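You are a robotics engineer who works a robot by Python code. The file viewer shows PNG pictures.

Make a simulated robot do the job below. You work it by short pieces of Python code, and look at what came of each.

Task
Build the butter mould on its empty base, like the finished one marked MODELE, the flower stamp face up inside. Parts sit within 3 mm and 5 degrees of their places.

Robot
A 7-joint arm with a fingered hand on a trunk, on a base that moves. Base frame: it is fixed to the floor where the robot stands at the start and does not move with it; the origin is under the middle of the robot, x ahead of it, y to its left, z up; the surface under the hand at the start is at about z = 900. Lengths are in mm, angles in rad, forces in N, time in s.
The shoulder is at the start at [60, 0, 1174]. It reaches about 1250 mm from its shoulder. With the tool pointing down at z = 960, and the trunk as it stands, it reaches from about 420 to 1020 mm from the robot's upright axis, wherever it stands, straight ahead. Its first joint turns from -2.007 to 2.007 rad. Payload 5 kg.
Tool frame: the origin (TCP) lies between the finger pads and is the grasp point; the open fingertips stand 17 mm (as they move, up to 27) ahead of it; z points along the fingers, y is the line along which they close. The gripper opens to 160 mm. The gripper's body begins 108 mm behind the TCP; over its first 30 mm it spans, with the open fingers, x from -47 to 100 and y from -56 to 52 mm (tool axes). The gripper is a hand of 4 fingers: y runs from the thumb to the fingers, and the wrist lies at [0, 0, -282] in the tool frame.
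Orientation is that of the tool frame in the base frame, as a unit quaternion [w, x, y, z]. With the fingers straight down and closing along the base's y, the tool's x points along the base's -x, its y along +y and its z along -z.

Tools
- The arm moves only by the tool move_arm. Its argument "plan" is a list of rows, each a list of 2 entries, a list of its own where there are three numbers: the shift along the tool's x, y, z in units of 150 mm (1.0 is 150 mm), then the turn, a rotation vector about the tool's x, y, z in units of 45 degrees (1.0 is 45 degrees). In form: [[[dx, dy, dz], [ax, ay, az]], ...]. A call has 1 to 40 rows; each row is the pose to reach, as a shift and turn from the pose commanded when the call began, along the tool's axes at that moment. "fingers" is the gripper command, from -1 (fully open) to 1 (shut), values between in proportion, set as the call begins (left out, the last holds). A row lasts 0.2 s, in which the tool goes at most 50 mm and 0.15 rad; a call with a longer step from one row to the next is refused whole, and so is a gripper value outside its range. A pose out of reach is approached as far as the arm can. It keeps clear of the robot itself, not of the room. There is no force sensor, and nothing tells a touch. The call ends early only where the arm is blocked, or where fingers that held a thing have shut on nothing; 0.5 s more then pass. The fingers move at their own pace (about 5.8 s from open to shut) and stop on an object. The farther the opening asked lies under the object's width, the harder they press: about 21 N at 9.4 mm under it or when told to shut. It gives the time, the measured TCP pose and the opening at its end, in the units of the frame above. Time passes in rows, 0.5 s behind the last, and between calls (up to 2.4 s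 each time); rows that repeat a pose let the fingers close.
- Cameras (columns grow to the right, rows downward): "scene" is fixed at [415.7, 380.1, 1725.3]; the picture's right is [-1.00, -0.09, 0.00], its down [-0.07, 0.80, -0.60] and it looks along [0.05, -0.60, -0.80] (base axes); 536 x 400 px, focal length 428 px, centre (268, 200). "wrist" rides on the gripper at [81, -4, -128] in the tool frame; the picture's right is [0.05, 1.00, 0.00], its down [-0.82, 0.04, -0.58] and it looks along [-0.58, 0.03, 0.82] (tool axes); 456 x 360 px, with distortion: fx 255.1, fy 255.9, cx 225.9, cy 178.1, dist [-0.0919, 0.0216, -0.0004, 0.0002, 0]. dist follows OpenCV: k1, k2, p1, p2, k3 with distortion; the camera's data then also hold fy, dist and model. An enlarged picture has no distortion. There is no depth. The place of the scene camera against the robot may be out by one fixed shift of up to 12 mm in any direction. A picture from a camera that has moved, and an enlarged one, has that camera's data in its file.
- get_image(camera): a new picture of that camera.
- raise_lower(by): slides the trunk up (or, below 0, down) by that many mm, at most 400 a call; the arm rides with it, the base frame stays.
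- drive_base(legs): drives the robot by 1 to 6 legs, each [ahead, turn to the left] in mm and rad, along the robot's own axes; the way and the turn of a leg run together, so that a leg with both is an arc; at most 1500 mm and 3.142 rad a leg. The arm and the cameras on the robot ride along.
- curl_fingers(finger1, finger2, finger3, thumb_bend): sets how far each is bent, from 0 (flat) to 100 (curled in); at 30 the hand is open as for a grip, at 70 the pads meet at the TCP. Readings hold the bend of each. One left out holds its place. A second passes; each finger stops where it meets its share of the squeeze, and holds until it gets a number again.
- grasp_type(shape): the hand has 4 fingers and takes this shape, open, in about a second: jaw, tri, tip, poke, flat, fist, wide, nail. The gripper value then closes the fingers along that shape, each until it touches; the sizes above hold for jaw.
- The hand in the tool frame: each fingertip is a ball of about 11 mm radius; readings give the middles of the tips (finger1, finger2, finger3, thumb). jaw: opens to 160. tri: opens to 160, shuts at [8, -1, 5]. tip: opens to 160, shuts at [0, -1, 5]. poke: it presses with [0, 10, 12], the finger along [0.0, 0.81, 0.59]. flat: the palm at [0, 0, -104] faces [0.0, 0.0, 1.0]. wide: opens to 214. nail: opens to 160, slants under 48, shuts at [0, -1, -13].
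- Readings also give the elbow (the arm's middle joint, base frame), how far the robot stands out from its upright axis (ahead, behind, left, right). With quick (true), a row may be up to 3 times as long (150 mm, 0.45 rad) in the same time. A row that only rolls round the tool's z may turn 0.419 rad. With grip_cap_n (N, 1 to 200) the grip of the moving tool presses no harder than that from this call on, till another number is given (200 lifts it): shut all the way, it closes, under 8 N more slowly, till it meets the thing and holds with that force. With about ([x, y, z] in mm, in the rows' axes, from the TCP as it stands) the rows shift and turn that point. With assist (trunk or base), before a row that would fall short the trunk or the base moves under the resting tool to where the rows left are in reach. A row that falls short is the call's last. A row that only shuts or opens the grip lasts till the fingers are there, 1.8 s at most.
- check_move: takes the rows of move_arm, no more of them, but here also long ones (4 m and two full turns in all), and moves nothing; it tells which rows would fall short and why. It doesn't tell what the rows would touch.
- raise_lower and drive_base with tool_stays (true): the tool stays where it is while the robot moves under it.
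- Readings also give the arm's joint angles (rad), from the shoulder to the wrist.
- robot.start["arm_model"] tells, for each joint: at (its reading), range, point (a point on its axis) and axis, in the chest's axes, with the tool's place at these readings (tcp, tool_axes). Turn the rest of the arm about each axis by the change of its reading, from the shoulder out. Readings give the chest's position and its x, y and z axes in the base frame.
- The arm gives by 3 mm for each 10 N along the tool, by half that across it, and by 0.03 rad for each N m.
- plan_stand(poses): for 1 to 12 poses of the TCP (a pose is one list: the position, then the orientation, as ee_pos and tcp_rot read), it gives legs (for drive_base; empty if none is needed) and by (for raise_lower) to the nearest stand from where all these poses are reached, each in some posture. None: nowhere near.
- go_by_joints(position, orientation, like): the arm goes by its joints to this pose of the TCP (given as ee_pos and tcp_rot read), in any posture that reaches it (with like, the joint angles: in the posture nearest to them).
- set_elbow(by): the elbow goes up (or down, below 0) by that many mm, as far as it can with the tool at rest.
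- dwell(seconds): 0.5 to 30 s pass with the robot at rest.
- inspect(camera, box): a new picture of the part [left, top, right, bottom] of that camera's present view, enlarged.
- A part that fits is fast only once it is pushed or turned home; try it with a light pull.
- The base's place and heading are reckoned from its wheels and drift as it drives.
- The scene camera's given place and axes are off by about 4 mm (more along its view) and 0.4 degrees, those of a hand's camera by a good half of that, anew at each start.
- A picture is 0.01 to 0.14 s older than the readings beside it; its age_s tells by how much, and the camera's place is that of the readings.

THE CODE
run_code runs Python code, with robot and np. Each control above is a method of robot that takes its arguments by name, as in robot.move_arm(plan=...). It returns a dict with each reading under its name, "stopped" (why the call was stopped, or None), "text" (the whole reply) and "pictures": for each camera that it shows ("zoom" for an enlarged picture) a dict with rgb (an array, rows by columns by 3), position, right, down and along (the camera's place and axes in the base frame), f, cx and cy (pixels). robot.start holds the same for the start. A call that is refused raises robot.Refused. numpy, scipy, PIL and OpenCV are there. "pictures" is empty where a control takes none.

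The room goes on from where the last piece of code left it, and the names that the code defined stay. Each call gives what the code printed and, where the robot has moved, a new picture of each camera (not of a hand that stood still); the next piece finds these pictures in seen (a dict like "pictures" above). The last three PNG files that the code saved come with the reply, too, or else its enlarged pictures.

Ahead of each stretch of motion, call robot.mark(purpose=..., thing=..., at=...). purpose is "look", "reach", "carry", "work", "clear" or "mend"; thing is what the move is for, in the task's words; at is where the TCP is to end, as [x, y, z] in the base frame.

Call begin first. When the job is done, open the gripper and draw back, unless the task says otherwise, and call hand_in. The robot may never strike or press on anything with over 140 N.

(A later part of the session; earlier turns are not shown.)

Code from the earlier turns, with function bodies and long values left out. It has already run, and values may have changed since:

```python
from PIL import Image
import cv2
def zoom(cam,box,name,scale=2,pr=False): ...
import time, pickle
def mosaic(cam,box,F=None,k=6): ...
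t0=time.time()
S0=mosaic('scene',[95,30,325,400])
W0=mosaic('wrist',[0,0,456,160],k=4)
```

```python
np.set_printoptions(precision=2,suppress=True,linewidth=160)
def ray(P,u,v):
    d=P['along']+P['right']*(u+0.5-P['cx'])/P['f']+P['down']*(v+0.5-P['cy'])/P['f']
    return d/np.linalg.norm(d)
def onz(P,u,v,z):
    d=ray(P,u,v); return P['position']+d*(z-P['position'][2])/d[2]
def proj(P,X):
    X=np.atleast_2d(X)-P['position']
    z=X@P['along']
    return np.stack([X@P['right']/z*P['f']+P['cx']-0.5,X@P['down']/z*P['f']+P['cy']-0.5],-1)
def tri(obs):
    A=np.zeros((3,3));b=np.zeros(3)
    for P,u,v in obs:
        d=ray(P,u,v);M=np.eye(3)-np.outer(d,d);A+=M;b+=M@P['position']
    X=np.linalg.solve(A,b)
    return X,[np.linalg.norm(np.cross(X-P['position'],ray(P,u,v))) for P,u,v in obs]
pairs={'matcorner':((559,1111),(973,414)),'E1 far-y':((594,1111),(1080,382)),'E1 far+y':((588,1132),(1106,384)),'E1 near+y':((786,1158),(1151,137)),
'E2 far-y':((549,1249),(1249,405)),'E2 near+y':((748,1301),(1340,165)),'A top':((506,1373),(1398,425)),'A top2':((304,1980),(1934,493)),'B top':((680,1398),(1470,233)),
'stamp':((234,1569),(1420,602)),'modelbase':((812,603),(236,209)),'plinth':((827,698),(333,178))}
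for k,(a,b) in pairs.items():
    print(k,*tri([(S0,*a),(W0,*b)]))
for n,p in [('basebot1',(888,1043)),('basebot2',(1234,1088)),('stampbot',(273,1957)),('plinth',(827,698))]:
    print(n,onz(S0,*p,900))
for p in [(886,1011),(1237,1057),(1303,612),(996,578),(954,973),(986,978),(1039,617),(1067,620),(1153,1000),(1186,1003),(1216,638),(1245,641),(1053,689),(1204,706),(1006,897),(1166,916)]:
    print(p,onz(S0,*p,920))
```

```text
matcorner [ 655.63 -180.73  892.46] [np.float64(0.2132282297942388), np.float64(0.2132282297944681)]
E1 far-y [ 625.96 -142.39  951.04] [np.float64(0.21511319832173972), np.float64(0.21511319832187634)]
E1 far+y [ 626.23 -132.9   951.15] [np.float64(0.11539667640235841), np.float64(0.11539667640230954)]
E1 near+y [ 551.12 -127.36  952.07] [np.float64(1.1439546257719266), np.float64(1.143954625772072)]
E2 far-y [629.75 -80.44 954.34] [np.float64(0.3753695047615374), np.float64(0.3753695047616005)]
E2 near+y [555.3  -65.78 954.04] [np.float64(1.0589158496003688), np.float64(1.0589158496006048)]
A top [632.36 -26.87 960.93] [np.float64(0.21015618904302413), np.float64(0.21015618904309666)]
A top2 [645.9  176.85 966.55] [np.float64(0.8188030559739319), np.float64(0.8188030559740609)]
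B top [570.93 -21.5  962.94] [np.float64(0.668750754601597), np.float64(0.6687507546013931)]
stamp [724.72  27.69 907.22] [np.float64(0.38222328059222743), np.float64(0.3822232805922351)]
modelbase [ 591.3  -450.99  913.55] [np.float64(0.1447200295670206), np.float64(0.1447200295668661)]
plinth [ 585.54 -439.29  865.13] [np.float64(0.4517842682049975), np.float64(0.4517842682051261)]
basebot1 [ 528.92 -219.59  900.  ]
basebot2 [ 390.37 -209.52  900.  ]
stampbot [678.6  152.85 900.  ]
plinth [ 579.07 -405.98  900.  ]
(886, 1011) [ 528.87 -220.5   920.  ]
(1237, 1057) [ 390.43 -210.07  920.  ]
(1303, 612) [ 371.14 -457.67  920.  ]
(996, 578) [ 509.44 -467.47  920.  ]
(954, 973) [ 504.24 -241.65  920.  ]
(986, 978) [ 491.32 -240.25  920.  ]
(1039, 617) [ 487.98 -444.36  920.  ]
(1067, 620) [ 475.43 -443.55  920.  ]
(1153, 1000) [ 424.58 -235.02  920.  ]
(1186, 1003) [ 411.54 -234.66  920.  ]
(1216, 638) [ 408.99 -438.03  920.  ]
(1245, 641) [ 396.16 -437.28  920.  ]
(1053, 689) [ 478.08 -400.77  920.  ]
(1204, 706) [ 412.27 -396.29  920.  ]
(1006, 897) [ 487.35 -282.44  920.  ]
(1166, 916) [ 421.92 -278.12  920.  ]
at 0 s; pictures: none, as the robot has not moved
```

```python
src=r'''
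import numpy as np, cv2
from scipy.spatial.transform import Rotation as Rot
from scipy.ndimage import map_coordinates, gaussian_filter1d
from PIL import Image
# shapes: grid coordinates + occupancy
def shape(kind,D):
    if kind=='base':
        a,b=D['go']-D['gw']/2,D['go']+D['gw']/2
        xs=[-D['bW']/2,-b,-a,a,b,D['bW']/2]; ys=[-D['bL']/2,-D['gl']/2,-D['rl']/2,D['rl']/2,D['gl']/2,D['bL']/2]; zs=[0,D['bH']-D['gd'],D['bH']-D['rd'],D['bH']]
    elif kind=='side':   # grooves face +x
        xs=[-D['st']/2,D['st']/2-D['vd'],D['st']/2]; h=[D['v0'],D['v1'],D['n0'],D['n1'],D['sl']/2]; ys=[-v for v in h[::-1]]+h; zs=[0,D['sh']-D['nd'],D['sh']]
    elif kind=='end':
        xs=[-D['ew']/2,D['ew']/2]; ys=[-D['et']/2,D['et']/2]; zs=[0,D['eh']]
    elif kind=='stamp':
        xs=[-D['pw']/2,D['pw']/2]; ys=[-D['pl']/2,D['pl']/2]; zs=[0,D['ph']]
    elif kind=='yoke':   # long along x
        xs=[-D['yl']/2,-D['yi']/2,D['yi']/2,D['yl']/2]; ys=[-D['yt']/2,D['yt']/2]; zs=[0,D['yh']-D['yb'],D['yh']]
    elif kind=='mat':
        xs=[-D['mW']/2,D['mW']/2]; ys=[-D['mL']/2,D['mL']/2]; zs=[0,D['mH']]
    elif kind=='plinth':
        xs=[-D['qW']/2,D['qW']/2]; ys=[-D['qL']/2,D['qL']/2]; zs=[0,D['qH']]
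    return [np.array(xs,float),np.array(ys,float),np.array(zs,float)]
def occ(kind):
    if kind=='base':
        o=np.ones((5,5,3),bool); o[1,1:4,1:]=0;o[3,1:4,1:]=0;o[2,2,2]=0
    elif kind=='side':
        o=np.ones((2,9,2),bool); o[:,1,1]=0;o[:,7,1]=0;o[1,3,:]=0;o[1,5,:]=0
    elif kind=='yoke':
        o=np.ones((3,1,2),bool);o[1,0,0]=0
    else: o=np.ones((1,1,1),bool)
    return o
KD={'base':'go gw bW bL gl rl bH gd rd rb','side':'st vd v0 v1 n0 n1 sl sh nd rw','end':'ew et eh rw','stamp':'pw pl ph rw','yoke':'yl yi yt yh yb ry','mat':'mW mL mH rm','plinth':'qW qL qH rq'}
KD={k:v.split() for k,v in KD.items()}
_E={}
def edges(kind):
    if kind in _E: return _E[kind]
    o=np.pad(occ(kind),1); E=[]
    for ax in range(3):
        a,b=[k for k in range(3) if k!=ax]
        for i in range(o.shape[a]-1):
            for j in range(o.shape[b]-1):
                prev=None
                for k in range(1,o.shape[ax]-1):
                    c=[]
                    for di in(0,1):
                        for dj in(0,1):
                            ix=[0,0,0];ix[ax]=k;ix[a]=i+di;ix[b]=j+dj
                            if o[tuple(ix)]: c.append((di,dj))
                    if len(c)==1:
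                        p=[0,0,0];p[ax]=k-1;p[a]=i;p[b]=j;q=list(p);q[ax]=k
                        if prev==c[0]: E[-1][1]=q
                        else:
                            n1=np.zeros(3);n2=np.zeros(3);n1[a]=1-2*c[0][0];n2[b]=1-2*c[0][1]
                            E.append([p,q,n1,n2])
                        prev=c[0]
                    else: prev=None
    _E[kind]=[np.array([e[i] for e in E]) for i in range(4)]
    return _E[kind]
def gp(g,I): return np.stack([g[k][I[:,k]] for k in range(3)],-1)
def boxes(kind,D):
    g=shape(kind,D);I=np.argwhere(occ(kind)); return gp(g,I),gp(g,I+1)
def epts(kind,D,ei,t,C):
    g=shape(kind,D);P,Q,N1,N2=edges(kind); r=D[KD[kind][-1]]
    p,q,n1,n2=gp(g,P[ei]),gp(g,Q[ei]),N1[ei],N2[ei]
    X=p+(q-p)*t[:,None]; d=(q-p); d=d/np.linalg.norm(d,axis=1)[:,None]
    v=C-X; f1=(v*n1).sum(1); f2=(v*n2).sum(1)
    return X,d,v,n1,n2,f1,f2,r
def eround(X,d,v,n1,n2,both,r):
    m=np.cross(v,d); m/=np.linalg.norm(m,axis=1)[:,None]; m*=np.sign((m*(n1+n2)).sum(1))[:,None]
    m=np.where(both[:,None],(n1+n2)*0.70711,m)
    return X-r*(n1+n2)+r*m
def cproj(cam,X):
    R,C,f,cx,cy=cam; Y=(X-C)@R
    return np.stack([Y[:,0]/Y[:,2]*f+cx-0.5,Y[:,1]/Y[:,2]*f+cy-0.5],-1)
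def occluded(Xw,C,objs,D):
    hit=np.zeros(len(Xw),bool)
    for kind,R,T in objs:
        lo,hi=boxes(kind,D); x=(Xw-T)@R; c=(C-T)@R; d=c-x; L=np.linalg.norm(d,axis=1); d=d/L[:,None]; d=np.where(abs(d)<1e-9,1e-9,d)
        t1=(lo[None]-x[:,None])/d[:,None]; t2=(hi[None]-x[:,None])/d[:,None]
        tn=np.minimum(t1,t2).max(2); tf=np.maximum(t1,t2).min(2)
        hit|=((tf>np.maximum(tn,0.8)+0.05)&(tn<L[:,None])).any(1)
    return hit
def sample(kind,R,T,cam,objs,D,step=12,endgap=1.5,minface=2.5):
    g=shape(kind,D);P,Q,N1,N2=edges(kind);p,q=gp(g,P),gp(g,Q)
    C=(cam[1]-T)@R
    L=np.linalg.norm(q-p,axis=1); lp=np.linalg.norm(cproj(cam,p@R.T+T)-cproj(cam,q@R.T+T),axis=1)
    ei=[];t=[]
    for i in range(len(p)):
        if L[i]<2*endgap+0.5: continue
        use=lp[i]*(1-2*endgap/L[i]); 
        if use<min(step,5): continue
        n=int(np.clip(use/step,1,60 if step>5 else 600)); a=endgap/L[i]
        ei+=[i]*n; t+=list(a+(1-2*a)*(np.arange(n)+.5)/n)
    ei=np.array(ei,int);t=np.array(t)
    if len(ei)==0: return None
    X,d,v,n1,n2,f1,f2,r=epts(kind,D,ei,t,C)
    both=(f1>0)&(f2>0); ok=(f1>0)|(f2>0)
    Xw=eround(X,d,v,n1,n2,both,r)@R.T+T
    ok&=((Xw-cam[1])@cam[0][:,2])>30
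    ok&=~occluded(X@R.T+T,cam[1],objs,D)
    uv=cproj(cam,Xw); e=cproj(cam,Xw+0.1*d@R.T)-uv; e/=np.linalg.norm(e,axis=1)[:,None]
    n=np.stack([-e[:,1],e[:,0]],-1)
    return dict(ei=ei[ok],t=t[ok],both=both[ok],uv=uv[ok],n=n[ok],Xw=Xw[ok])
def search(img,uv,n,rng,mask=None,thr=3.0,half=4):
    e=np.stack([n[:,1],-n[:,0]],-1)
    s=np.arange(-rng-4,rng+4.01,0.5); a=np.arange(-half,half+.1,1.0)
    pts=uv[:,None,None]+s[None,:,None,None]*n[:,None,None]+a[None,None,:,None]*e[:,None,None]
    H,W=img.shape[:2]
    ok=(pts[...,0].min((1,2))>2)&(pts[...,1].min((1,2))>2)&(pts[...,0].max((1,2))<W-3)&(pts[...,1].max((1,2))<H-3)
    N=len(uv); mp=pts.reshape(N,-1,2).astype(np.float32)
    raw=cv2.remap(img,mp[...,0],mp[...,1],cv2.INTER_LINEAR).astype(np.float32).reshape(N,len(s),len(a),3)
    ok&=raw.sum(3).min((1,2))>0
    if mask is not None: ok&=cv2.remap(mask,mp[...,0],mp[...,1],cv2.INTER_NEAREST).max(1)==0
    pr=raw.mean(2)
    G=np.linalg.norm(gaussian_filter1d(pr,2.0,axis=1,order=1)*2,axis=2)
    pk=np.zeros_like(G,bool); pk[:,1:-1]=(G[:,1:-1]>=G[:,:-2])&(G[:,1:-1]>G[:,2:])
    sc=np.where(pk&(abs(s)<=rng)[None]&(G>thr),np.sqrt(G)*np.exp(-0.5*(s/(0.7*rng))**2)[None],0)
    k=np.clip(sc.argmax(1),1,len(s)-2); i=np.arange(N); ok&=sc[i,k]>0
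    den=G[i,k-1]-2*G[i,k]+G[i,k+1]; off=s[k]+0.25*(G[i,k-1]-G[i,k+1])/np.where(abs(den)<1e-6,-1e-6,den)
    return ok,uv+off[:,None]*n,G[i,k]
'''
open('fitlib.py','w').write(src); exec(src)

# parameter store
V={}   # name -> value
PRI={} # name -> (mean, sigma)
def setp(name,val,sig=None):
    V[name]=float(val)
    if sig is not None: PRI[name]=(float(val),sig)
for k,v in dict(go=39.7,gw=13,bW=139,bL=248,gl=204,rl=119,bH=20,gd=8,rd=3,st=12,vd=4,v0=60,v1=71,n0=80,n1=95,sl=202,sh=62,nd=6,ew=74,et=10,eh=53,pw=65,pl=117,ph=15,yl=121,yi=93,yt=14,yh=44,yb=24,mW=262,mL=385,mH=3,qW=155,qL=264,qH=25,zt=900).items(): setp(k,v,5)
for k,v in dict(rb=0.3,rw=1.0,ry=0.5,rm=1,rq=2).items(): setp(k,v,0.2)
SIX=['x','y','z','a','b','c']
for k in 'xyz': setp('S.'+k,0,8); setp('M.'+k,0,2.5)
for k in 'abc': setp('S.'+k,0,0.4); setp('M.'+k,0,0.25)
def rv(a,b,c): return Rot.from_rotvec(np.radians([a,b,c])).as_matrix()
def Rz(d):
    c,s=np.cos(np.radians(d)),np.sin(np.radians(d)); return np.array([[c,-s,0],[s,c,0],[0,0,1.]])
OBJ={}
def addobj(name,kind,x,y,yaw,z=None,on=(),a=0,b=0):
    OBJ[name]=dict(kind=kind,on=on,free=z is not None)
    setp(name+'.x',x,30);setp(name+'.y',y,30);setp(name+'.c',yaw,15)
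    if z is not None: setp(name+'.z',z,30);setp(name+'.a',a,10);setp(name+'.b',b,10)
def opose(name):
    o=OBJ[name]
    if o['free']: return rv(V[name+'.a'],V[name+'.b'],0)@Rz(V[name+'.c']),np.array([V[name+'.'+k] for k in 'xyz'])
    return Rz(V[name+'.c']),np.array([V[name+'.x'],V[name+'.y'],sum(V[k] for k in o['on'])])
def opar(name):
    o=OBJ[name]; return [name+'.'+k for k in (SIX if o['free'] else 'xyc')]
VIEW={}
def addview(name,P,objs,ps=0.6,rs=0.15):
    R=np.stack([P['right'],P['down'],P['along']],1); u,_,vt=np.linalg.svd(R)
    VIEW[name]=dict(P=P,R=u@vt,objs=list(objs),mask=None)
    if P['cam']=='wrist':
        for k in 'xyz': setp(name+'.'+k,0,ps)
        for k in 'abc': setp(name+'.'+k,0,rs)
def vpar(name): return ['S.'+k for k in SIX] if VIEW[name]['P']['cam']=='scene' else ['M.'+k for k in SIX]+[name+'.'+k for k in SIX]
def g6(n): return np.array([V[n+'.'+k] for k in SIX])
def vcam(name):
    w=VIEW[name];P=w['P']
    if P['cam']=='scene':
        s=g6('S'); return w['R']@rv(*s[3:]),P['position']+s[:3],P['f'],P['cx'],P['cy']
    s=g6('M')+g6(name); return w['R']@rv(*s[3:]),P['position']+w['R']@s[:3],P['f'],P['cx'],P['cy']
OBS={}
def match(vn,rng_mm,only=None,thr=3.0):
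    w=VIEW[vn];cam=vcam(vn);objs=[(OBJ[o]['kind'],*opose(o)) for o in w['objs']]
    for o,(kind,R,T) in zip(w['objs'],objs):
        if only is not None and o not in only: continue
        OBS.pop((vn,o),None)
        if o in w.get('skip',()): continue
        s=sample(kind,R,T,cam,objs,V)
        if s is None or len(s['t'])==0: continue
        ppm=cam[2]/np.median(np.linalg.norm(s['Xw']-cam[1],axis=1))
        ok,m,G=search(w['P']['rgb'],s['uv'],s['n'],max(2.0,np.round(rng_mm*ppm)),w['mask'],thr)
        if ok.sum()<3: continue
        cnt=np.bincount(s['ei'][ok]); wt=np.minimum(1,np.sqrt(4/cnt[s['ei'][ok]]))*np.where(s['both'][ok]&(V[KD[kind][-1]]>0.6),0.5,1.0)*(0.4 if kind in('mat','plinth') else 1)
        OBS[(vn,o)]=dict(ei=s['ei'][ok],t=s['t'][ok],both=s['both'][ok],n=s['n'][ok],m=m[ok],wt=wt,sig=np.hypot(0.4,0.1*ppm),ppm=ppm)
def resid(key):
    vn,o=key;ob=OBS[key];cam=vcam(vn);R,T=opose(o)
    X,d,v,n1,n2,f1,f2,r=epts(OBJ[o]['kind'],V,ob['ei'],ob['t'],(cam[1]-T)@R)
    return ((cproj(cam,eround(X,d,v,n1,n2,ob['both'],r)@R.T+T)-ob['m'])*ob['n']).sum(1)
def solve(free,views,c=2.0,it=4):
    free=list(dict.fromkeys(free));ix={k:i for i,k in enumerate(free)}
    keys=[k for k in OBS if k[0] in views]
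    for _ in range(it):
        A=np.zeros((len(free),)*2);b=np.zeros(len(free))
        for k in free: A[ix[k],ix[k]]+=1/PRI[k][1]**2; b[ix[k]]+=(V[k]-PRI[k][0])/PRI[k][1]**2
        for key in keys:
            ps=[p for p in dict.fromkeys(vpar(key[0])+opar(key[1])+KD[OBJ[key[1]]['kind']]+list(OBJ[key[1]]['on'])) if p in ix]
            if not ps: continue
            ob=OBS[key];r=resid(key);J=[]
            for p in ps:
                V[p]+=1e-3;J.append((resid(key)-r)/1e-3);V[p]-=1e-3
            J=np.array(J).T;w=(ob['wt']/ob['sig'])**2/(1+(r/(c*ob['sig']))**2);I=[ix[p] for p in ps]
            A[np.ix_(I,I)]+=J.T@(J*w[:,None]);b[I]+=J.T@(w*r)
        dx=-np.linalg.solve(A,b)
        for k in free: V[k]+=dx[ix[k]]
    return dict(zip(free,np.sqrt(np.diag(np.linalg.inv(A)))))
def overlay(vn,fn,box=None,scale=None,objs=None,pts=True,around=None,pad=40):
    w=VIEW[vn];cam=vcam(vn);img=w['P']['rgb'];ob=[(OBJ[o]['kind'],*opose(o)) for o in w['objs']]
    if around:
        U=[]
        for o in around:
            R,T=opose(o);g=shape(OBJ[o]['kind'],V);U.append(cproj(cam,np.array([[g[0][i],g[1][j],g[2][k]] for i in(0,-1) for j in(0,-1) for k in (0,-1)])@R.T+T))
        U=np.vstack(U);box=[int(max(0,U[:,0].min()-pad)),int(max(0,U[:,1].min()-pad)),int(min(img.shape[1],U[:,0].max()+pad)),int(min(img.shape[0],U[:,1].max()+pad))]
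    box=box or [0,0,img.shape[1],img.shape[0]]
    scale=scale or min(1200/(box[2]-box[0]),1000/(box[3]-box[1]))
    im=cv2.resize(img[box[1]:box[3],box[0]:box[2]],None,fx=scale,fy=scale,interpolation=cv2.INTER_CUBIC if scale>1 else cv2.INTER_AREA)
    tr=lambda uv:(uv+0.5-box[:2])*scale-0.5
    for o,(kind,R,T) in zip(w['objs'],ob):
        if objs is not None and o not in objs: continue
        s=sample(kind,R,T,cam,ob,V,step=min(4.9,4/scale),endgap=0.1)
        if s is None: continue
        for u in np.round(tr(s['uv'])).astype(int):
            if 0<=u[0]<im.shape[1] and 0<=u[1]<im.shape[0]: im[u[1],u[0]]=(0,255,255)
        if pts and (vn,o) in OBS:
            for u in np.round(tr(OBS[(vn,o)]['m'])).astype(int): cv2.circle(im,(int(u[0]),int(u[1])),1,(0,255,0),-1)
    Image.fromarray(im).save(fn); return box,scale
def rep(views):
    for k in OBS:
        if k[0] in views:
            r=resid(k); print(k,len(r),'med mm %.2f'%(np.median(abs(r))/OBS[k]['ppm']),end='; ')
    print()
def H_(top,bot,zb):
    B=onz(S0,*bot,zb); d=ray(S0,*top); t=((B-S0['position'])[:2]@d[:2])/(d[:2]@d[:2]); return B,S0['position']+t*d
print('A',*H_((343,1988),(385,2048),903)); print('B',*H_((543,2024),(574,2083),903)); print('E2',*H_((748,1301),(764,1378),903)); print('Y',*H_((1072,1949),(1071,1990),903),*H_((869,1864),(875,1907),903))
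print('stamp',*H_((77,1900),(95,1916),900),*H_((256,1942),(273,1958),903))
for n,z,ps in [('A',965,[(506,1373),(540,1377),(304,1981),(343,1988)]),('B',965,[(680,1398),(714,1402),(504,2017),(543,2024)]),('E1',956,[(594,1111),(588,1132),(792,1136),(786,1158)]),('E2',956,[(549,1249),(541,1271),(754,1277),(748,1301)]),
 ('Y1',945,[(941,1516),(980,1525),(828,1853),(869,1864)]),('Y2',945,[(1055,1582),(1096,1584),(1028,1945),(1072,1949)]),('P',916,[(234,1569),(403,1598),(77,1900),(256,1942)]),('mat',903,[(559,1111),(1269,1208),(215,2120)]),
 ('mb',945,[(812,603),(921,250)]),('pl',900,[(827,698),(935,335)])]:
    X=np.array([onz(S0,*p,z) for p in ps]);print(n,X[:,:2].tolist().__len__(),X.mean(0),X[:,:2].ravel())
```

```text
A [635.98 177.66 903.  ] [635.7  177.36 964.07]
B [575.97 182.77 903.  ] [575.79 182.63 965.4 ]
E2 [554.91 -63.75 903.  ] [555.68 -63.51 957.8 ]
Y [426.84 142.04 903.  ] [426.94 142.05 944.24] [491.   121.81 903.  ] [490.75 121.73 943.48]
stamp [738.5  145.18 900.  ] [738.89 145.73 917.24] [677.56 153.98 903.  ] [678.22 154.74 921.39]
A 4 [633.22  76.35 965.  ] [630.98 -24.68 619.31 -24.17 647.16 176.65 635.43 177.61]
B 4 [573.53  80.96 965.  ] [571.18 -20.39 559.64 -19.89 587.41 181.58 575.88 182.52]
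E1 4 [ 587.89 -131.92  956.  ] [ 624.39 -139.01  624.79 -129.67  550.8  -134.33  551.57 -124.65]
E2 4 [592.55 -72.13 956.  ] [628.9  -79.4  629.87 -70.28 555.42 -74.3  556.01 -64.55]
Y1 4 [485.94  63.67 945.  ] [481.44   5.18 468.21   7.3  503.52 119.97 490.6  122.24]
Y2 4 [434.31  83.69 945.  ] [441.78  25.35 428.39  24.89 440.13 142.24 426.92 142.28]
P 4 [700.42  91.78 916.  ] [721.    31.56 661.33  36.95 739.39 145.37 679.98 153.23]
mat 3 [569.86 -41.18 903.  ] [ 652.37 -173.6   374.91 -152.68  682.3   202.74]
mb 2 [ 574.94 -543.25  945.  ] [ 584.36 -418.82  565.52 -667.69]
pl 2 [ 569.18 -533.13  900.  ] [ 579.07 -405.98  559.28 -660.28]
at 0 s; pictures: none, as the robot has not moved
```

```python
M_=('zt','mH')
addobj('base','base',450,-339,-4.5,on=('zt',))
addobj('A','side',633.2,76.4,-4.6,on=M_); addobj('B','side',573.5,81,-4.6,on=M_)
addobj('E1','end',587.9,-131.5,-3.9,on=M_); addobj('E2','end',592.5,-71.7,-4.3,on=M_)
addobj('Y1','yoke',486,63.4,79,on=M_); addobj('Y2','yoke',434.3,83.4,90.75,on=M_)
addobj('P','stamp',700,92,-9.2,z=901.5,b=2.5)
addobj('mat','mat',543.5,25,-4.4,on=('zt',))
for k,v in dict(mW=278.3,mL=377.5,eh=54,yh=41,yl=117,yi=91,yt=13.4,pw=60,pl=116.5,ph=18).items(): setp(k,v,5)
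addview('S0',S0,['base','A','B','E1','E2','Y1','Y2','P','mat'])
addview('W0',W0,['base','A','B','E1','E2','Y1','Y2','P','mat'])
m=np.zeros(W0['rgb'].shape[:2],np.uint8); cv2.fillPoly(m,[np.array([[1578,520],[1600,470],[1700,445],[1790,490],[1920,540],[2004,660],[2004,717],[1510,717],[1560,650],[1620,640]])],1); VIEW['W0']['mask']=m
PARTS=['base','A','B','E1','E2','Y1','Y2','P','mat']
dims=[d for k in ['base','side','end','stamp','yoke','mat'] for d in KD[k][:-1]]
for rg in [3,2,1]:
    match('S0',rg); solve(sum([opar(o) for o in PARTS],[])+[d for d in dims if d!='mH'],['S0'])
rep(['S0']); print({k:round(V[k],1) for k in dims})
overlay('S0','o1.png',around=['base']);overlay('S0','o2.png',around=['A','B','P']);overlay('S0','o3.png',around=['Y1','Y2','E1','E2'])
```

```text
('S0', 'base') 332 med mm 0.10; ('S0', 'A') 162 med mm 0.05; ('S0', 'B') 162 med mm 0.07; ('S0', 'E1') 68 med mm 0.08; ('S0', 'E2') 67 med mm 0.09; ('S0', 'Y1') 99 med mm 0.08; ('S0', 'Y2') 103 med mm 0.13; ('S0', 'P') 136 med mm 0.06; ('S0', 'mat') 124 med mm 0.11; 
{'go': np.float64(39.8), 'gw': np.float64(13.1), 'bW': np.float64(139.4), 'bL': np.float64(247.7), 'gl': np.float64(203.4), 'rl': np.float64(118.6), 'bH': np.float64(22.6), 'gd': np.float64(8.0), 'rd': np.float64(2.7), 'st': np.float64(11.8), 'vd': np.float64(4.0), 'v0': np.float64(59.7), 'v1': np.float64(71.4), 'n0': np.float64(80.1), 'n1': np.float64(95.4), 'sl': np.float64(203.4), 'sh': np.float64(63.2), 'nd': np.float64(7.9), 'ew': np.float64(73.9), 'et': np.float64(9.9), 'eh': np.float64(58.4), 'pw': np.float64(66.3), 'pl': np.float64(115.4), 'ph': np.float64(16.6), 'yl': np.float64(117.3), 'yi': np.float64(94.6), 'yt': np.float64(13.8), 'yh': np.float64(43.2), 'yb': np.float64(22.4), 'mW': np.float64(280.8), 'mL': np.float64(378.6), 'mH':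 3.0}
at 0 s; pictures: o1.png, o2.png, o3.png
```

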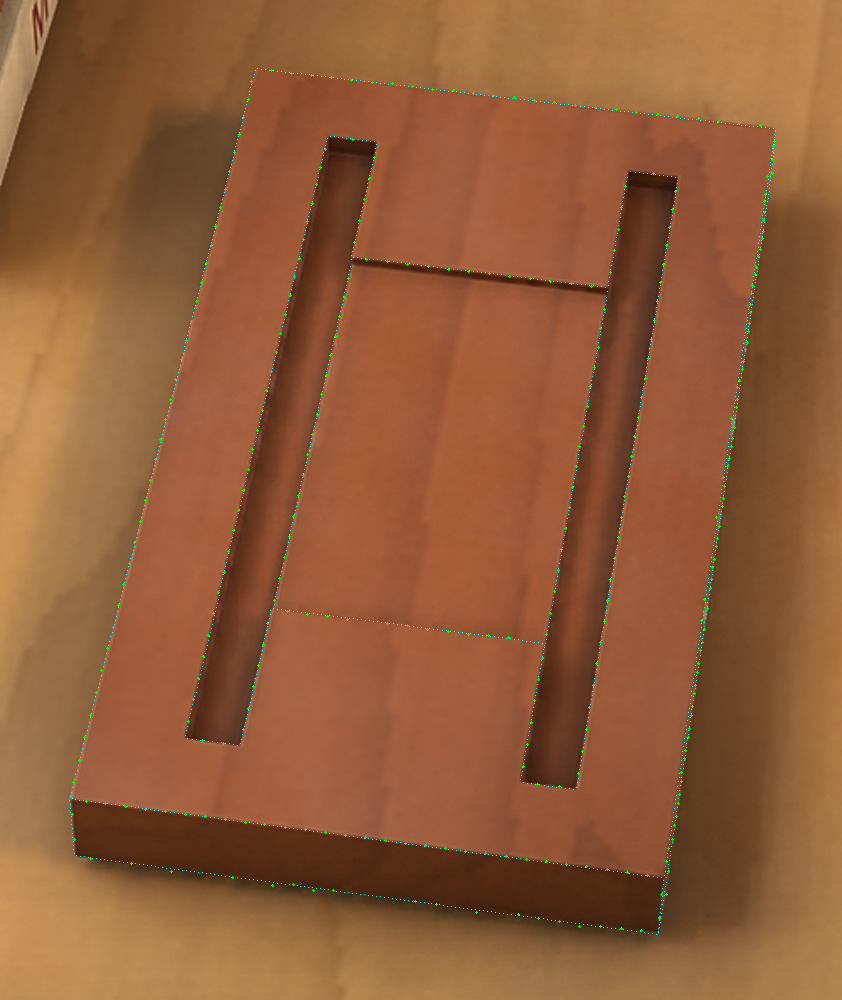

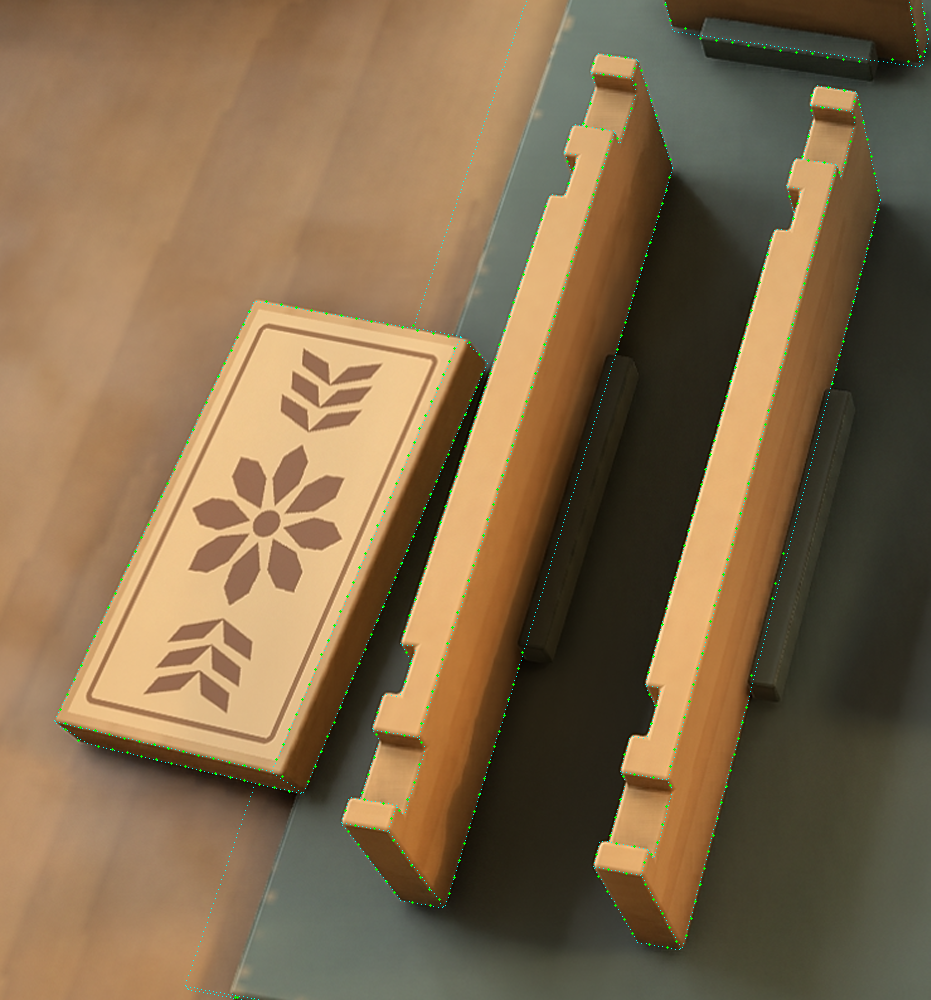

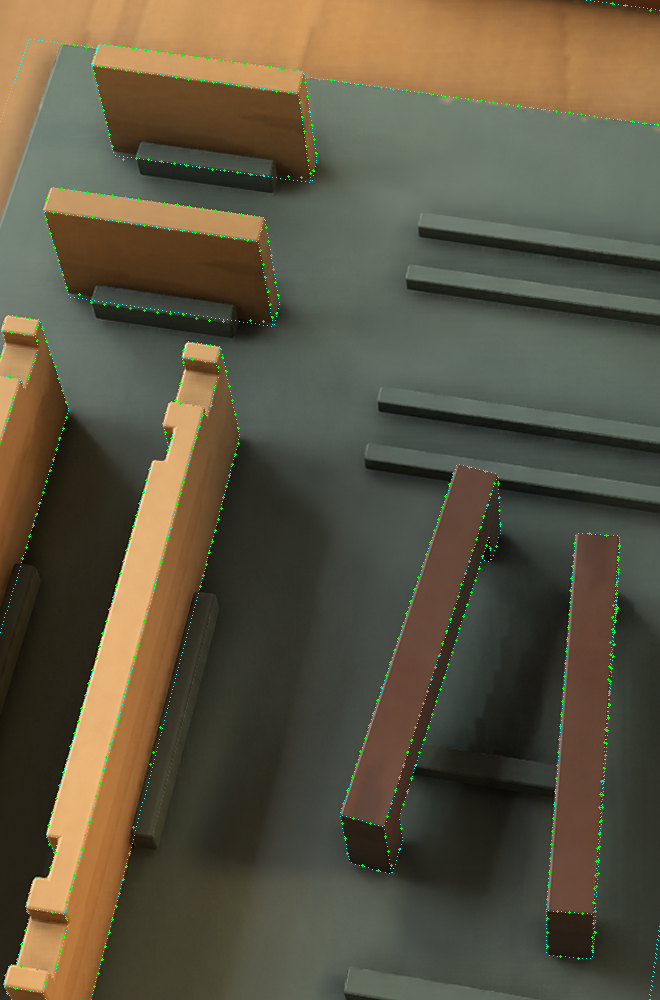

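```python
_shape0=shape
def shape(kind,D):
    if kind.startswith('box:'):
        p=kind[4:]; return [np.array([-D[p+'W']/2,D[p+'W']/2]),np.array([-D[p+'L']/2,D[p+'L']/2]),np.array([0,D[p+'H']])]
    return _shape0(kind,D)
for p,(w,l,h) in dict(r1=(8,80,12),r2=(48,8,12)).items():
    setp(p+'W',w,3);setp(p+'L',l,5);setp(p+'H',h,3);KD['box:'+p]=[p+'W',p+'L',p+'H','rm']
print(*H_((648,1872),(651,1886),903),onz(S0,711,1641,915),onz(S0,693,1639,915))
print(*H_((588,1358),(591,1374),903),*H_((724,1375),(726,1393),903),onz(S0,592,1344,915))
setp('mat.x',528.5,30);setp('mW',278.3,5)
for k,v in dict(eh=55,pw=60.5,ph=18,pl=116.5,bH=20,sh=62.5).items(): setp(k,v,3)
addobj('P','stamp',700,92,-8.6,z=901.5,b=2.5)
addobj('base','base',450,-339,-4.5,on=('zt',))
addobj('E1','end',587.9,-131.2,-4.3,on=M_); addobj('E2','end',592.5,-71.2,-4.3,on=M_)
for o in 'AB':
    R,T=opose(o)
    for s in(-1,1):
        q=T+R@np.array([s*10.5,0,0]);addobj('r%s%d'%(o,s),'box:r1',q[0],q[1],-4.5,on=M_)
for o in ['E1','E2']:
    R,T=opose(o)
    for s in(-1,1):
        q=T+R@np.array([0,s*9.5,0]);addobj('r%s%d'%(o,s),'box:r2',q[0],q[1],-4.5,on=M_)
RIBS=[o for o in OBJ if o[0]=='r']
for v in ['S0','W0']: VIEW[v]['objs']=PARTS+RIBS; VIEW[v]['skip']=RIBS
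for rg in [2,1,1]:
    match('S0',rg); solve(sum([opar(o) for o in PARTS],[])+[d for d in dims if d!='mH']+['S.a','S.b','S.c'],['S0'])
rep(['S0']); print({k:round(float(V[k]),1) for k in dims},g6('S'),g6('P'))
# point based first alignment of the wrist view
from scipy.optimize import least_squares
def lp(o,p): R,T=opose(o); return R@np.array(p)+T
pts=[(lp('mat',[V['mW']/2,-V['mL']/2,3]),(973,414)),(lp('E1',[37,-5,V['eh']]),(1080,382)),(lp('E1',[-37,5,V['eh']]),(1151,137)),(lp('E2',[37,-5,V['eh']]),(1249,405)),(lp('E2',[-37,5,V['eh']]),(1340,165)),
(lp('A',[6,-101.5,V['sh']]),(1398,425)),(lp('A',[6,101.5,V['sh']]),(1934,493)),(lp('B',[6,-101.5,V['sh']]),(1470,233)),(lp('B',[6,-101.5,0]),(1403,209)),(lp('P',[30,-58,18]),(1420,602)),(lp('base',[69.7,123.9,0]),(848,35)),(onz(S0,827,698,900),(333,178))]
def fr(x):
    for k,v in zip(SIX,x): V['W0.'+k]=v
    return (cproj(vcam('W0'),np.array([p for p,u in pts]))-np.array([u for p,u in pts])).ravel()
r=least_squares(fr,np.zeros(6));print(r.x,r.fun,'world shift',VIEW['W0']['R']@r.x[:3])
overlay('W0','o1.png',box=[900,0,2004,717]);overlay('S0','o2.png',around=['P'])
```

```text
[563.17 121.38 903.  ] [562.63 121.08 915.62] [555.51  42.73 915.  ] [561.62  42.56 915.  ]
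[617.72 -59.95 903.  ] [617.23 -60.17 914.43] [567.65 -56.5  903.  ] [567.11 -56.68 916.04] [616.75 -65.65 915.  ]
('S0', 'base') 332 med mm 0.09; ('S0', 'A') 161 med mm 0.05; ('S0', 'B') 159 med mm 0.04; ('S0', 'E1') 57 med mm 0.07; ('S0', 'E2') 57 med mm 0.07; ('S0', 'Y1') 99 med mm 0.04; ('S0', 'Y2') 103 med mm 0.11; ('S0', 'P') 136 med mm 0.06; ('S0', 'mat') 267 med mm 0.08; 
{'go': 39.9, 'gw': 13.1, 'bW': 139.5, 'bL': 248.2, 'gl': 203.8, 'rl': 118.8, 'bH': 22.6, 'gd': 8.0, 'rd': 2.7, 'st': 11.8, 'vd': 4.0, 'v0': 59.8, 'v1': 71.6, 'n0': 80.3, 'n1': 95.6, 'sl': 204.0, 'sh': 62.7, 'nd': 7.8, 'ew': 74.4, 'et': 9.8, 'eh': 56.2, 'pw': 65.9, 'pl': 114.8, 'ph': 16.6, 'yl': 117.5, 'yi': 94.8, 'yt': 13.8, 'yh': 43.0, 'yb': 22.2, 'mW': 280.0, 'mL': 378.0, 'mH': 3.0} [ 0.    0.    0.    0.08 -0.17  0.17] [696.72  95.64 915.16   0.26  13.92 -10.54]
[  1.08 -10.73   6.01  -1.42   0.19   0.98] [-3.68  3.47 -2.68  2.51 -0.19  2.7  -4.    0.09 -0.18  1.91 -0.02  0.97 -7.07 -2.12 -4.57  2.62 -3.84 -2.41 30.56 -2.16  1.07 -0.17 -0.13 -8.62] world shift [ -5.34   0.82 -11.1 ]
at 0 s; pictures: o1.png, o2.png
```

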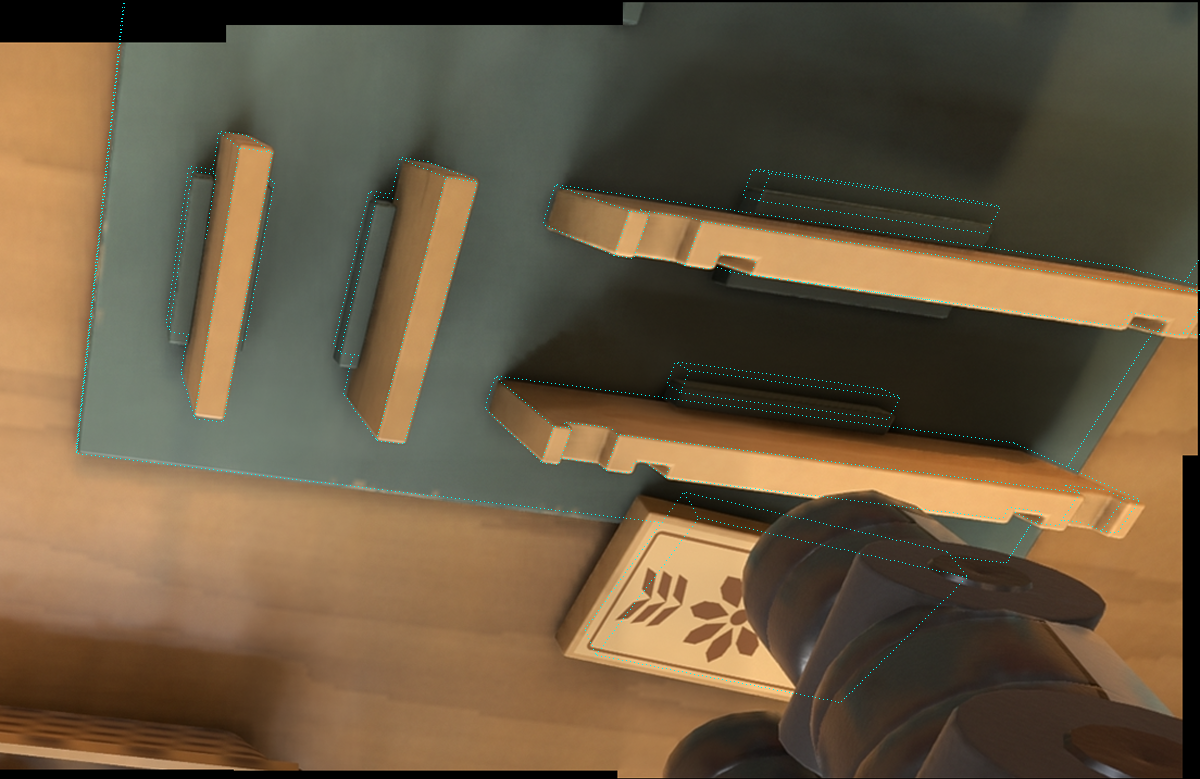

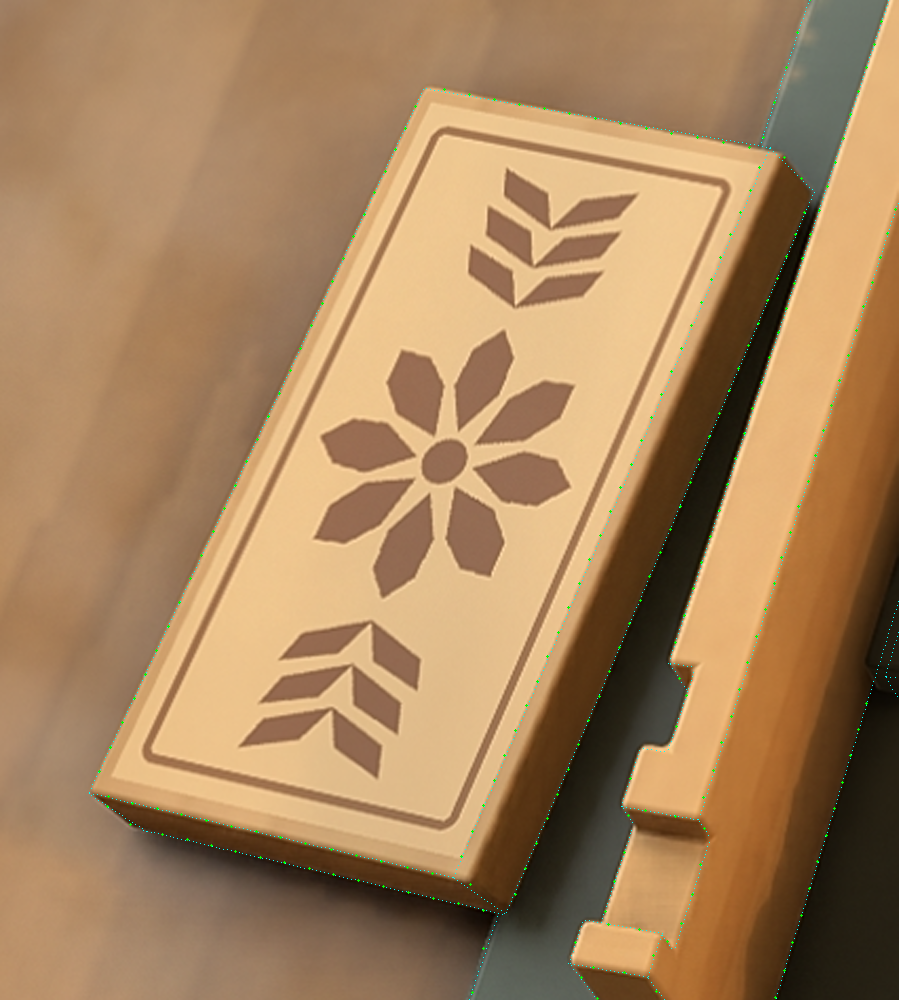

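```python
addobj('P','stamp',700,92,-8.6,z=901.5,b=2.5)
for k,v in dict(pw=60.5,ph=18,pl=116.5).items(): setp(k,v,3)
pts[9]=(lp('P',[30,-58,18]),(1420,602))
r=least_squares(fr,np.zeros(6),loss='soft_l1');print(r.x,r.fun,'world shift',VIEW['W0']['R']@r.x[:3])
for k,v in dict(r1W=6,r1H=12,r2W=50,r2L=6,r2H=12).items(): setp(k,v,2)
for o in 'AB':
    R,T=opose(o)
    for s in(-1,1):
        q=T+R@np.array([s*9.3,0,0]);addobj('r%s%d'%(o,s),'box:r1',q[0],q[1],-4.5,on=M_)
for o in ['E1','E2']:
    R,T=opose(o)
    for s in(-1,1):
        q=T+R@np.array([0,s*8.3,0]);addobj('r%s%d'%(o,s),'box:r2',q[0],q[1],-4.5,on=M_)
for k in 'xyz': PRI['W0.'+k]=(0,20)
for k in 'abc': PRI['W0.'+k]=(0,3)
NP=[o for o in PARTS if o!='P']
OBS.pop(('S0','P'))
for rg in [2,1,1]:
    match('S0',1,NP);match('W0',rg,NP); sd=solve(sum([opar(o) for o in NP],[])+[d for d in dims]+['S.a','S.b','S.c']+['W0.'+k for k in SIX],['S0','W0'])
rep(['S0','W0']); print({k:round(float(V[k]),1) for k in dims},g6('S'),g6('W0'),VIEW['W0']['R']@g6('W0')[:3])
def vray(vn,u,v):
    R,C,f,cx,cy=vcam(vn); d=R@np.array([(u+.5-cx)/f,(v+.5-cy)/f,1]); return C,d/np.linalg.norm(d)
def vtri(obs):
    A=np.zeros((3,3));b=np.zeros(3)
    for o in obs:
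        C,d=vray(*o);M=np.eye(3)-np.outer(d,d);A+=M;b+=M@C
    X=np.linalg.solve(A,b); return X,np.array([np.linalg.norm(np.cross(X-vray(*o)[0],vray(*o)[1])) for o in obs])
def vz(vn,u,v,z):
    C,d=vray(vn,u,v); return C+d*(z-C[2])/d[2]
print(vtri([('S0',234,1569),('W0',1420,602)]),vtri([('S0',403,1598),('W0',1493,471)]),vtri([('S0',418,1618),('W0',1487,456)]))
overlay('W0','o1.png',box=[1380,420,1680,680],objs=[])
overlay('S0','o2.png',box=[480,120,960,720],objs=[])
```

```text
[ 1.49 -4.51 10.41 -0.35  0.15  0.87] [-3.4   5.73 -1.98  1.65  0.76 -0.1  -2.29 -0.23  1.44 -0.42  2.78  0.8   0.15 -0.41 -2.1   0.53 -2.4  -0.7  17.85 -2.47  1.98  0.63  0.1  -8.57] world shift [  2.24   1.64 -11.1 ]
('S0', 'base') 333 med mm 0.09; ('S0', 'A') 160 med mm 0.06; ('S0', 'B') 158 med mm 0.06; ('S0', 'E1') 57 med mm 0.11; ('S0', 'E2') 57 med mm 0.09; ('S0', 'Y1') 99 med mm 0.04; ('S0', 'Y2') 103 med mm 0.09; ('S0', 'mat') 244 med mm 0.10; ('W0', 'base') 4 med mm 0.09; ('W0', 'A') 130 med mm 0.06; ('W0', 'B') 153 med mm 0.07; ('W0', 'E1') 53 med mm 0.04; ('W0', 'E2') 56 med mm 0.05; ('W0', 'mat') 96 med mm 0.28; 
{'go': 40.0, 'gw': 13.2, 'bW': 140.0, 'bL': 249.9, 'gl': 205.2, 'rl': 119.7, 'bH': 22.5, 'gd': 8.0, 'rd': 2.7, 'st': 11.9, 'vd': 4.0, 'v0': 59.9, 'v1': 71.6, 'n0': 80.5, 'n1': 95.9, 'sl': 204.4, 'sh': 61.7, 'nd': 7.7, 'ew': 74.6, 'et': 9.9, 'eh': 56.0, 'pw': 60.5, 'pl': 116.5, 'ph': 18.0, 'yl': 117.7, 'yi': 94.9, 'yt': 13.8, 'yh': 42.4, 'yb': 22.1, 'mW': 280.3, 'mL': 378.5, 'mH': 4.5} [ 0.    0.    0.    0.31 -0.22  0.21] [ 1.65 -1.38  6.43 -0.46 -0.28  0.26] [ 2.5   1.8  -6.04]
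(array([728.5 ,  23.69, 911.22]), array([0.04, 0.04])) (array([665.75,  32.67, 918.98]), array([0., 0.])) (array([663.07,  34.19, 906.94]), array([0.39, 0.39]))
at 0 s; pictures: o1.png, o2.png
```

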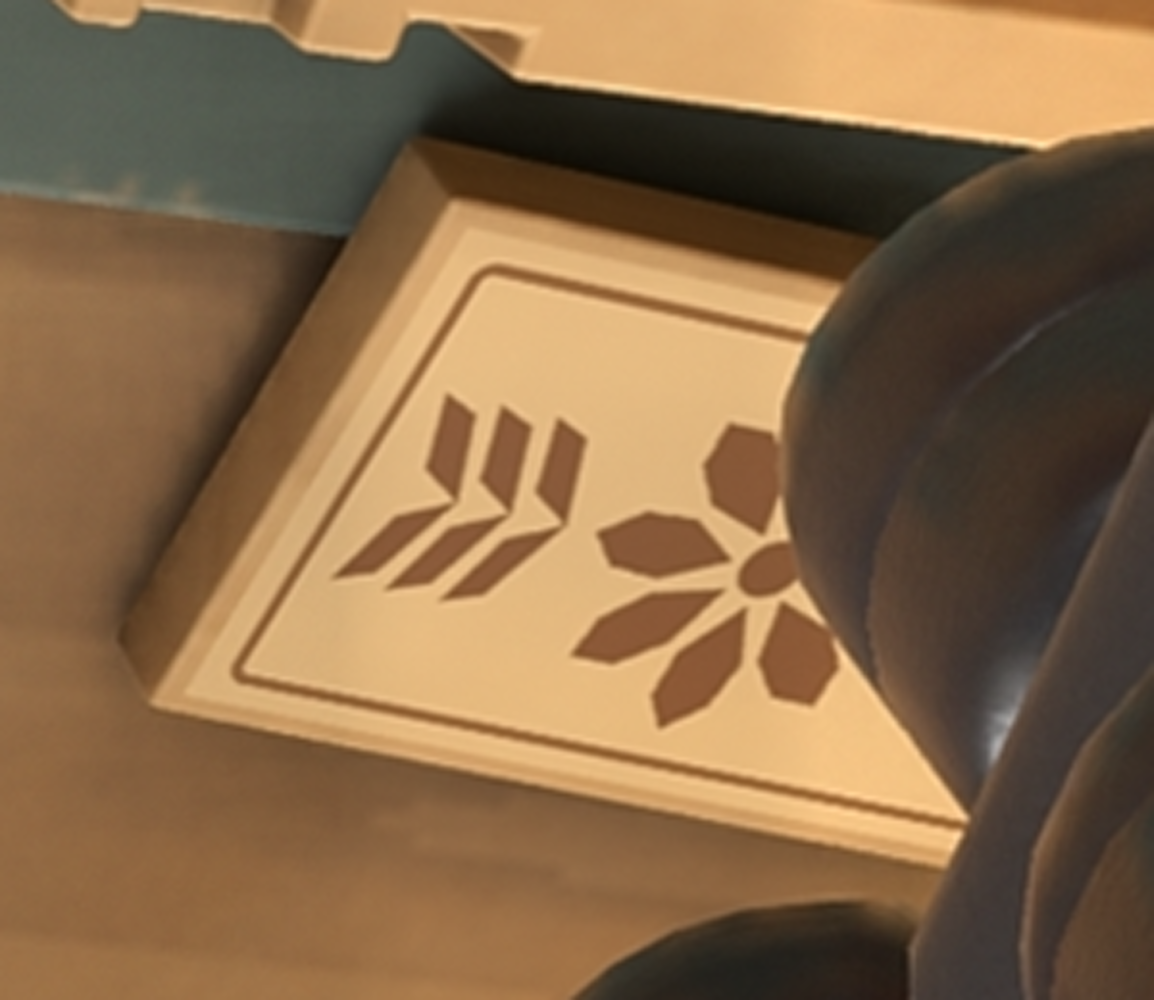

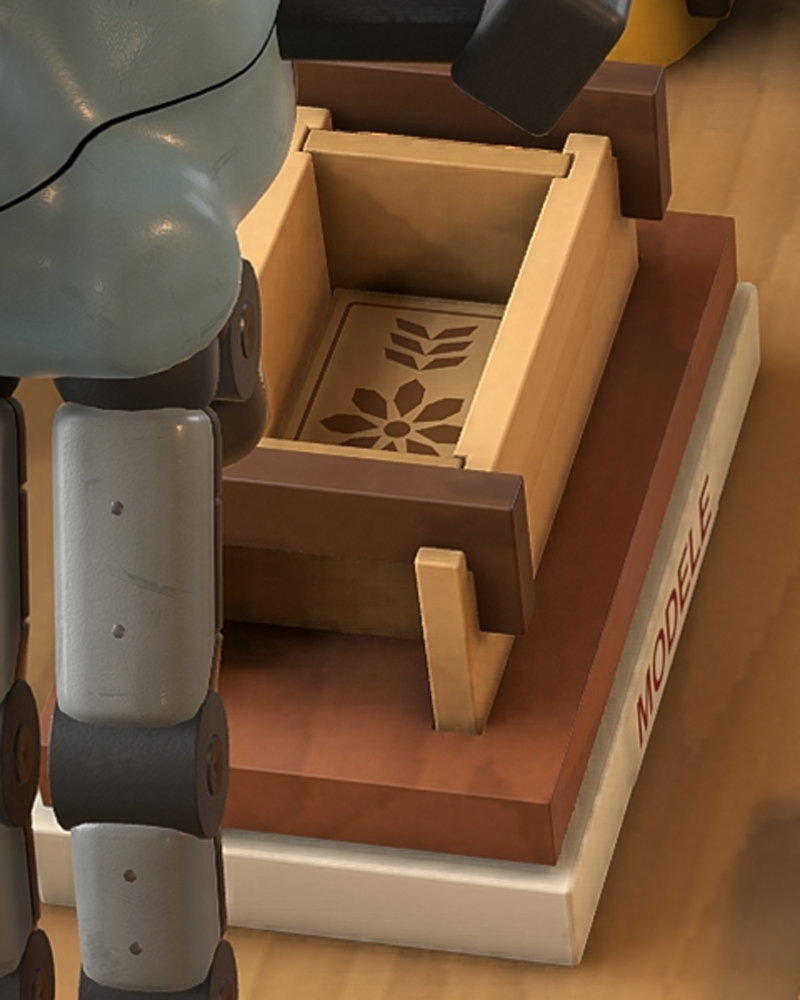

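```python
dz=6.5-V['mH']; V['mH']=6.5; PRI['mH']=(6.5,2)
V['zt']-=dz
# keep base on its rays
R,T=opose('base'); C=vcam('S0')[1]; T0=T+[0,0,dz+20]; q=C+(T0-C)*(T0[2]-dz-C[2])/(T0[2]-C[2]); V['base.x'],V['base.y']=q[:2]
for k,v in dict(pw=64,ph=13,pl=117).items(): setp(k,v,2)
c=vz('S0',244,1745,915); print(c)
addobj('P','stamp',c[0]-1.5,c[1],-9,z=902,b=6.5)
match('S0',2,['P','base','mat']);match('W0',2,['P','mat'])
ALLP=sum([opar(o) for o in PARTS],[])
for rg in [1.5,1,0.7]:
    sd=solve(ALLP+dims+['S.a','S.b','S.c']+['W0.'+k for k in SIX],['S0','W0']);match('S0',rg);match('W0',rg)
rep(['S0','W0']); print({k:round(float(V[k]),1) for k in dims},g6('S'),g6('W0'),VIEW['W0']['R']@g6('W0')[:3],g6('P'),V['zt'])
print('model',vtri([('S0',812,603),('W0',236,209)]),vtri([('S0',827,698),('W0',333,178)]),vtri([('S0',729,459),('W0',56,352)]),vtri([('S0',786,426),('W0',2,258)]))
overlay('S0','o1.png',around=['P']);overlay('S0','o2.png',box=[180,2000,700,2221]);overlay('W0','o3.png',box=[1300,150,2004,717])
```

```text
[706.72  85.98 915.  ]
('S0', 'base') 332 med mm 0.10; ('S0', 'A') 160 med mm 0.05; ('S0', 'B') 158 med mm 0.06; ('S0', 'E1') 57 med mm 0.11; ('S0', 'E2') 57 med mm 0.09; ('S0', 'Y1') 99 med mm 0.04; ('S0', 'Y2') 103 med mm 0.10; ('S0', 'P') 134 med mm 0.04; ('S0', 'mat') 265 med mm 0.07; ('W0', 'base') 4 med mm 0.04; ('W0', 'A') 135 med mm 0.06; ('W0', 'B') 153 med mm 0.08; ('W0', 'E1') 53 med mm 0.05; ('W0', 'E2') 54 med mm 0.05; ('W0', 'P') 55 med mm 0.11; ('W0', 'mat') 98 med mm 0.17; 
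{'go': 40.1, 'gw': 13.2, 'bW': 140.3, 'bL': 250.3, 'gl': 205.5, 'rl': 119.9, 'bH': 22.6, 'gd': 8.0, 'rd': 2.6, 'st': 11.9, 'vd': 4.0, 'v0': 60.0, 'v1': 71.7, 'n0': 80.6, 'n1': 96.0, 'sl': 204.7, 'sh': 61.8, 'nd': 7.7, 'ew': 74.7, 'et': 9.9, 'eh': 56.0, 'pw': 65.9, 'pl': 118.2, 'ph': 15.0, 'yl': 117.8, 'yi': 95.0, 'yt': 13.8, 'yh': 42.5, 'yb': 22.1, 'mW': 280.6, 'mL': 379.6, 'mH': 5.3} [ 0.    0.    0.    0.29 -0.23  0.22] [ 1.12 -1.39  7.34 -0.43 -0.26  0.27] [ 3.04  1.3  -6.79] [704.99  86.41 899.89   0.71   8.14  -9.53] 898.0474233846963
model (array([ 589.52, -424.57,  947.59]), array([0.65, 0.65])) (array([ 585.51, -418.53,  895.56]), array([0.26, 0.26])) (array([ 630.  , -477.36,  980.14]), array([0.37, 0.37])) (array([ 590.7 , -423.49, 1045.98]), array([0.99, 0.99]))
at 0 s; pictures: o1.png, o2.png, o3.png
```

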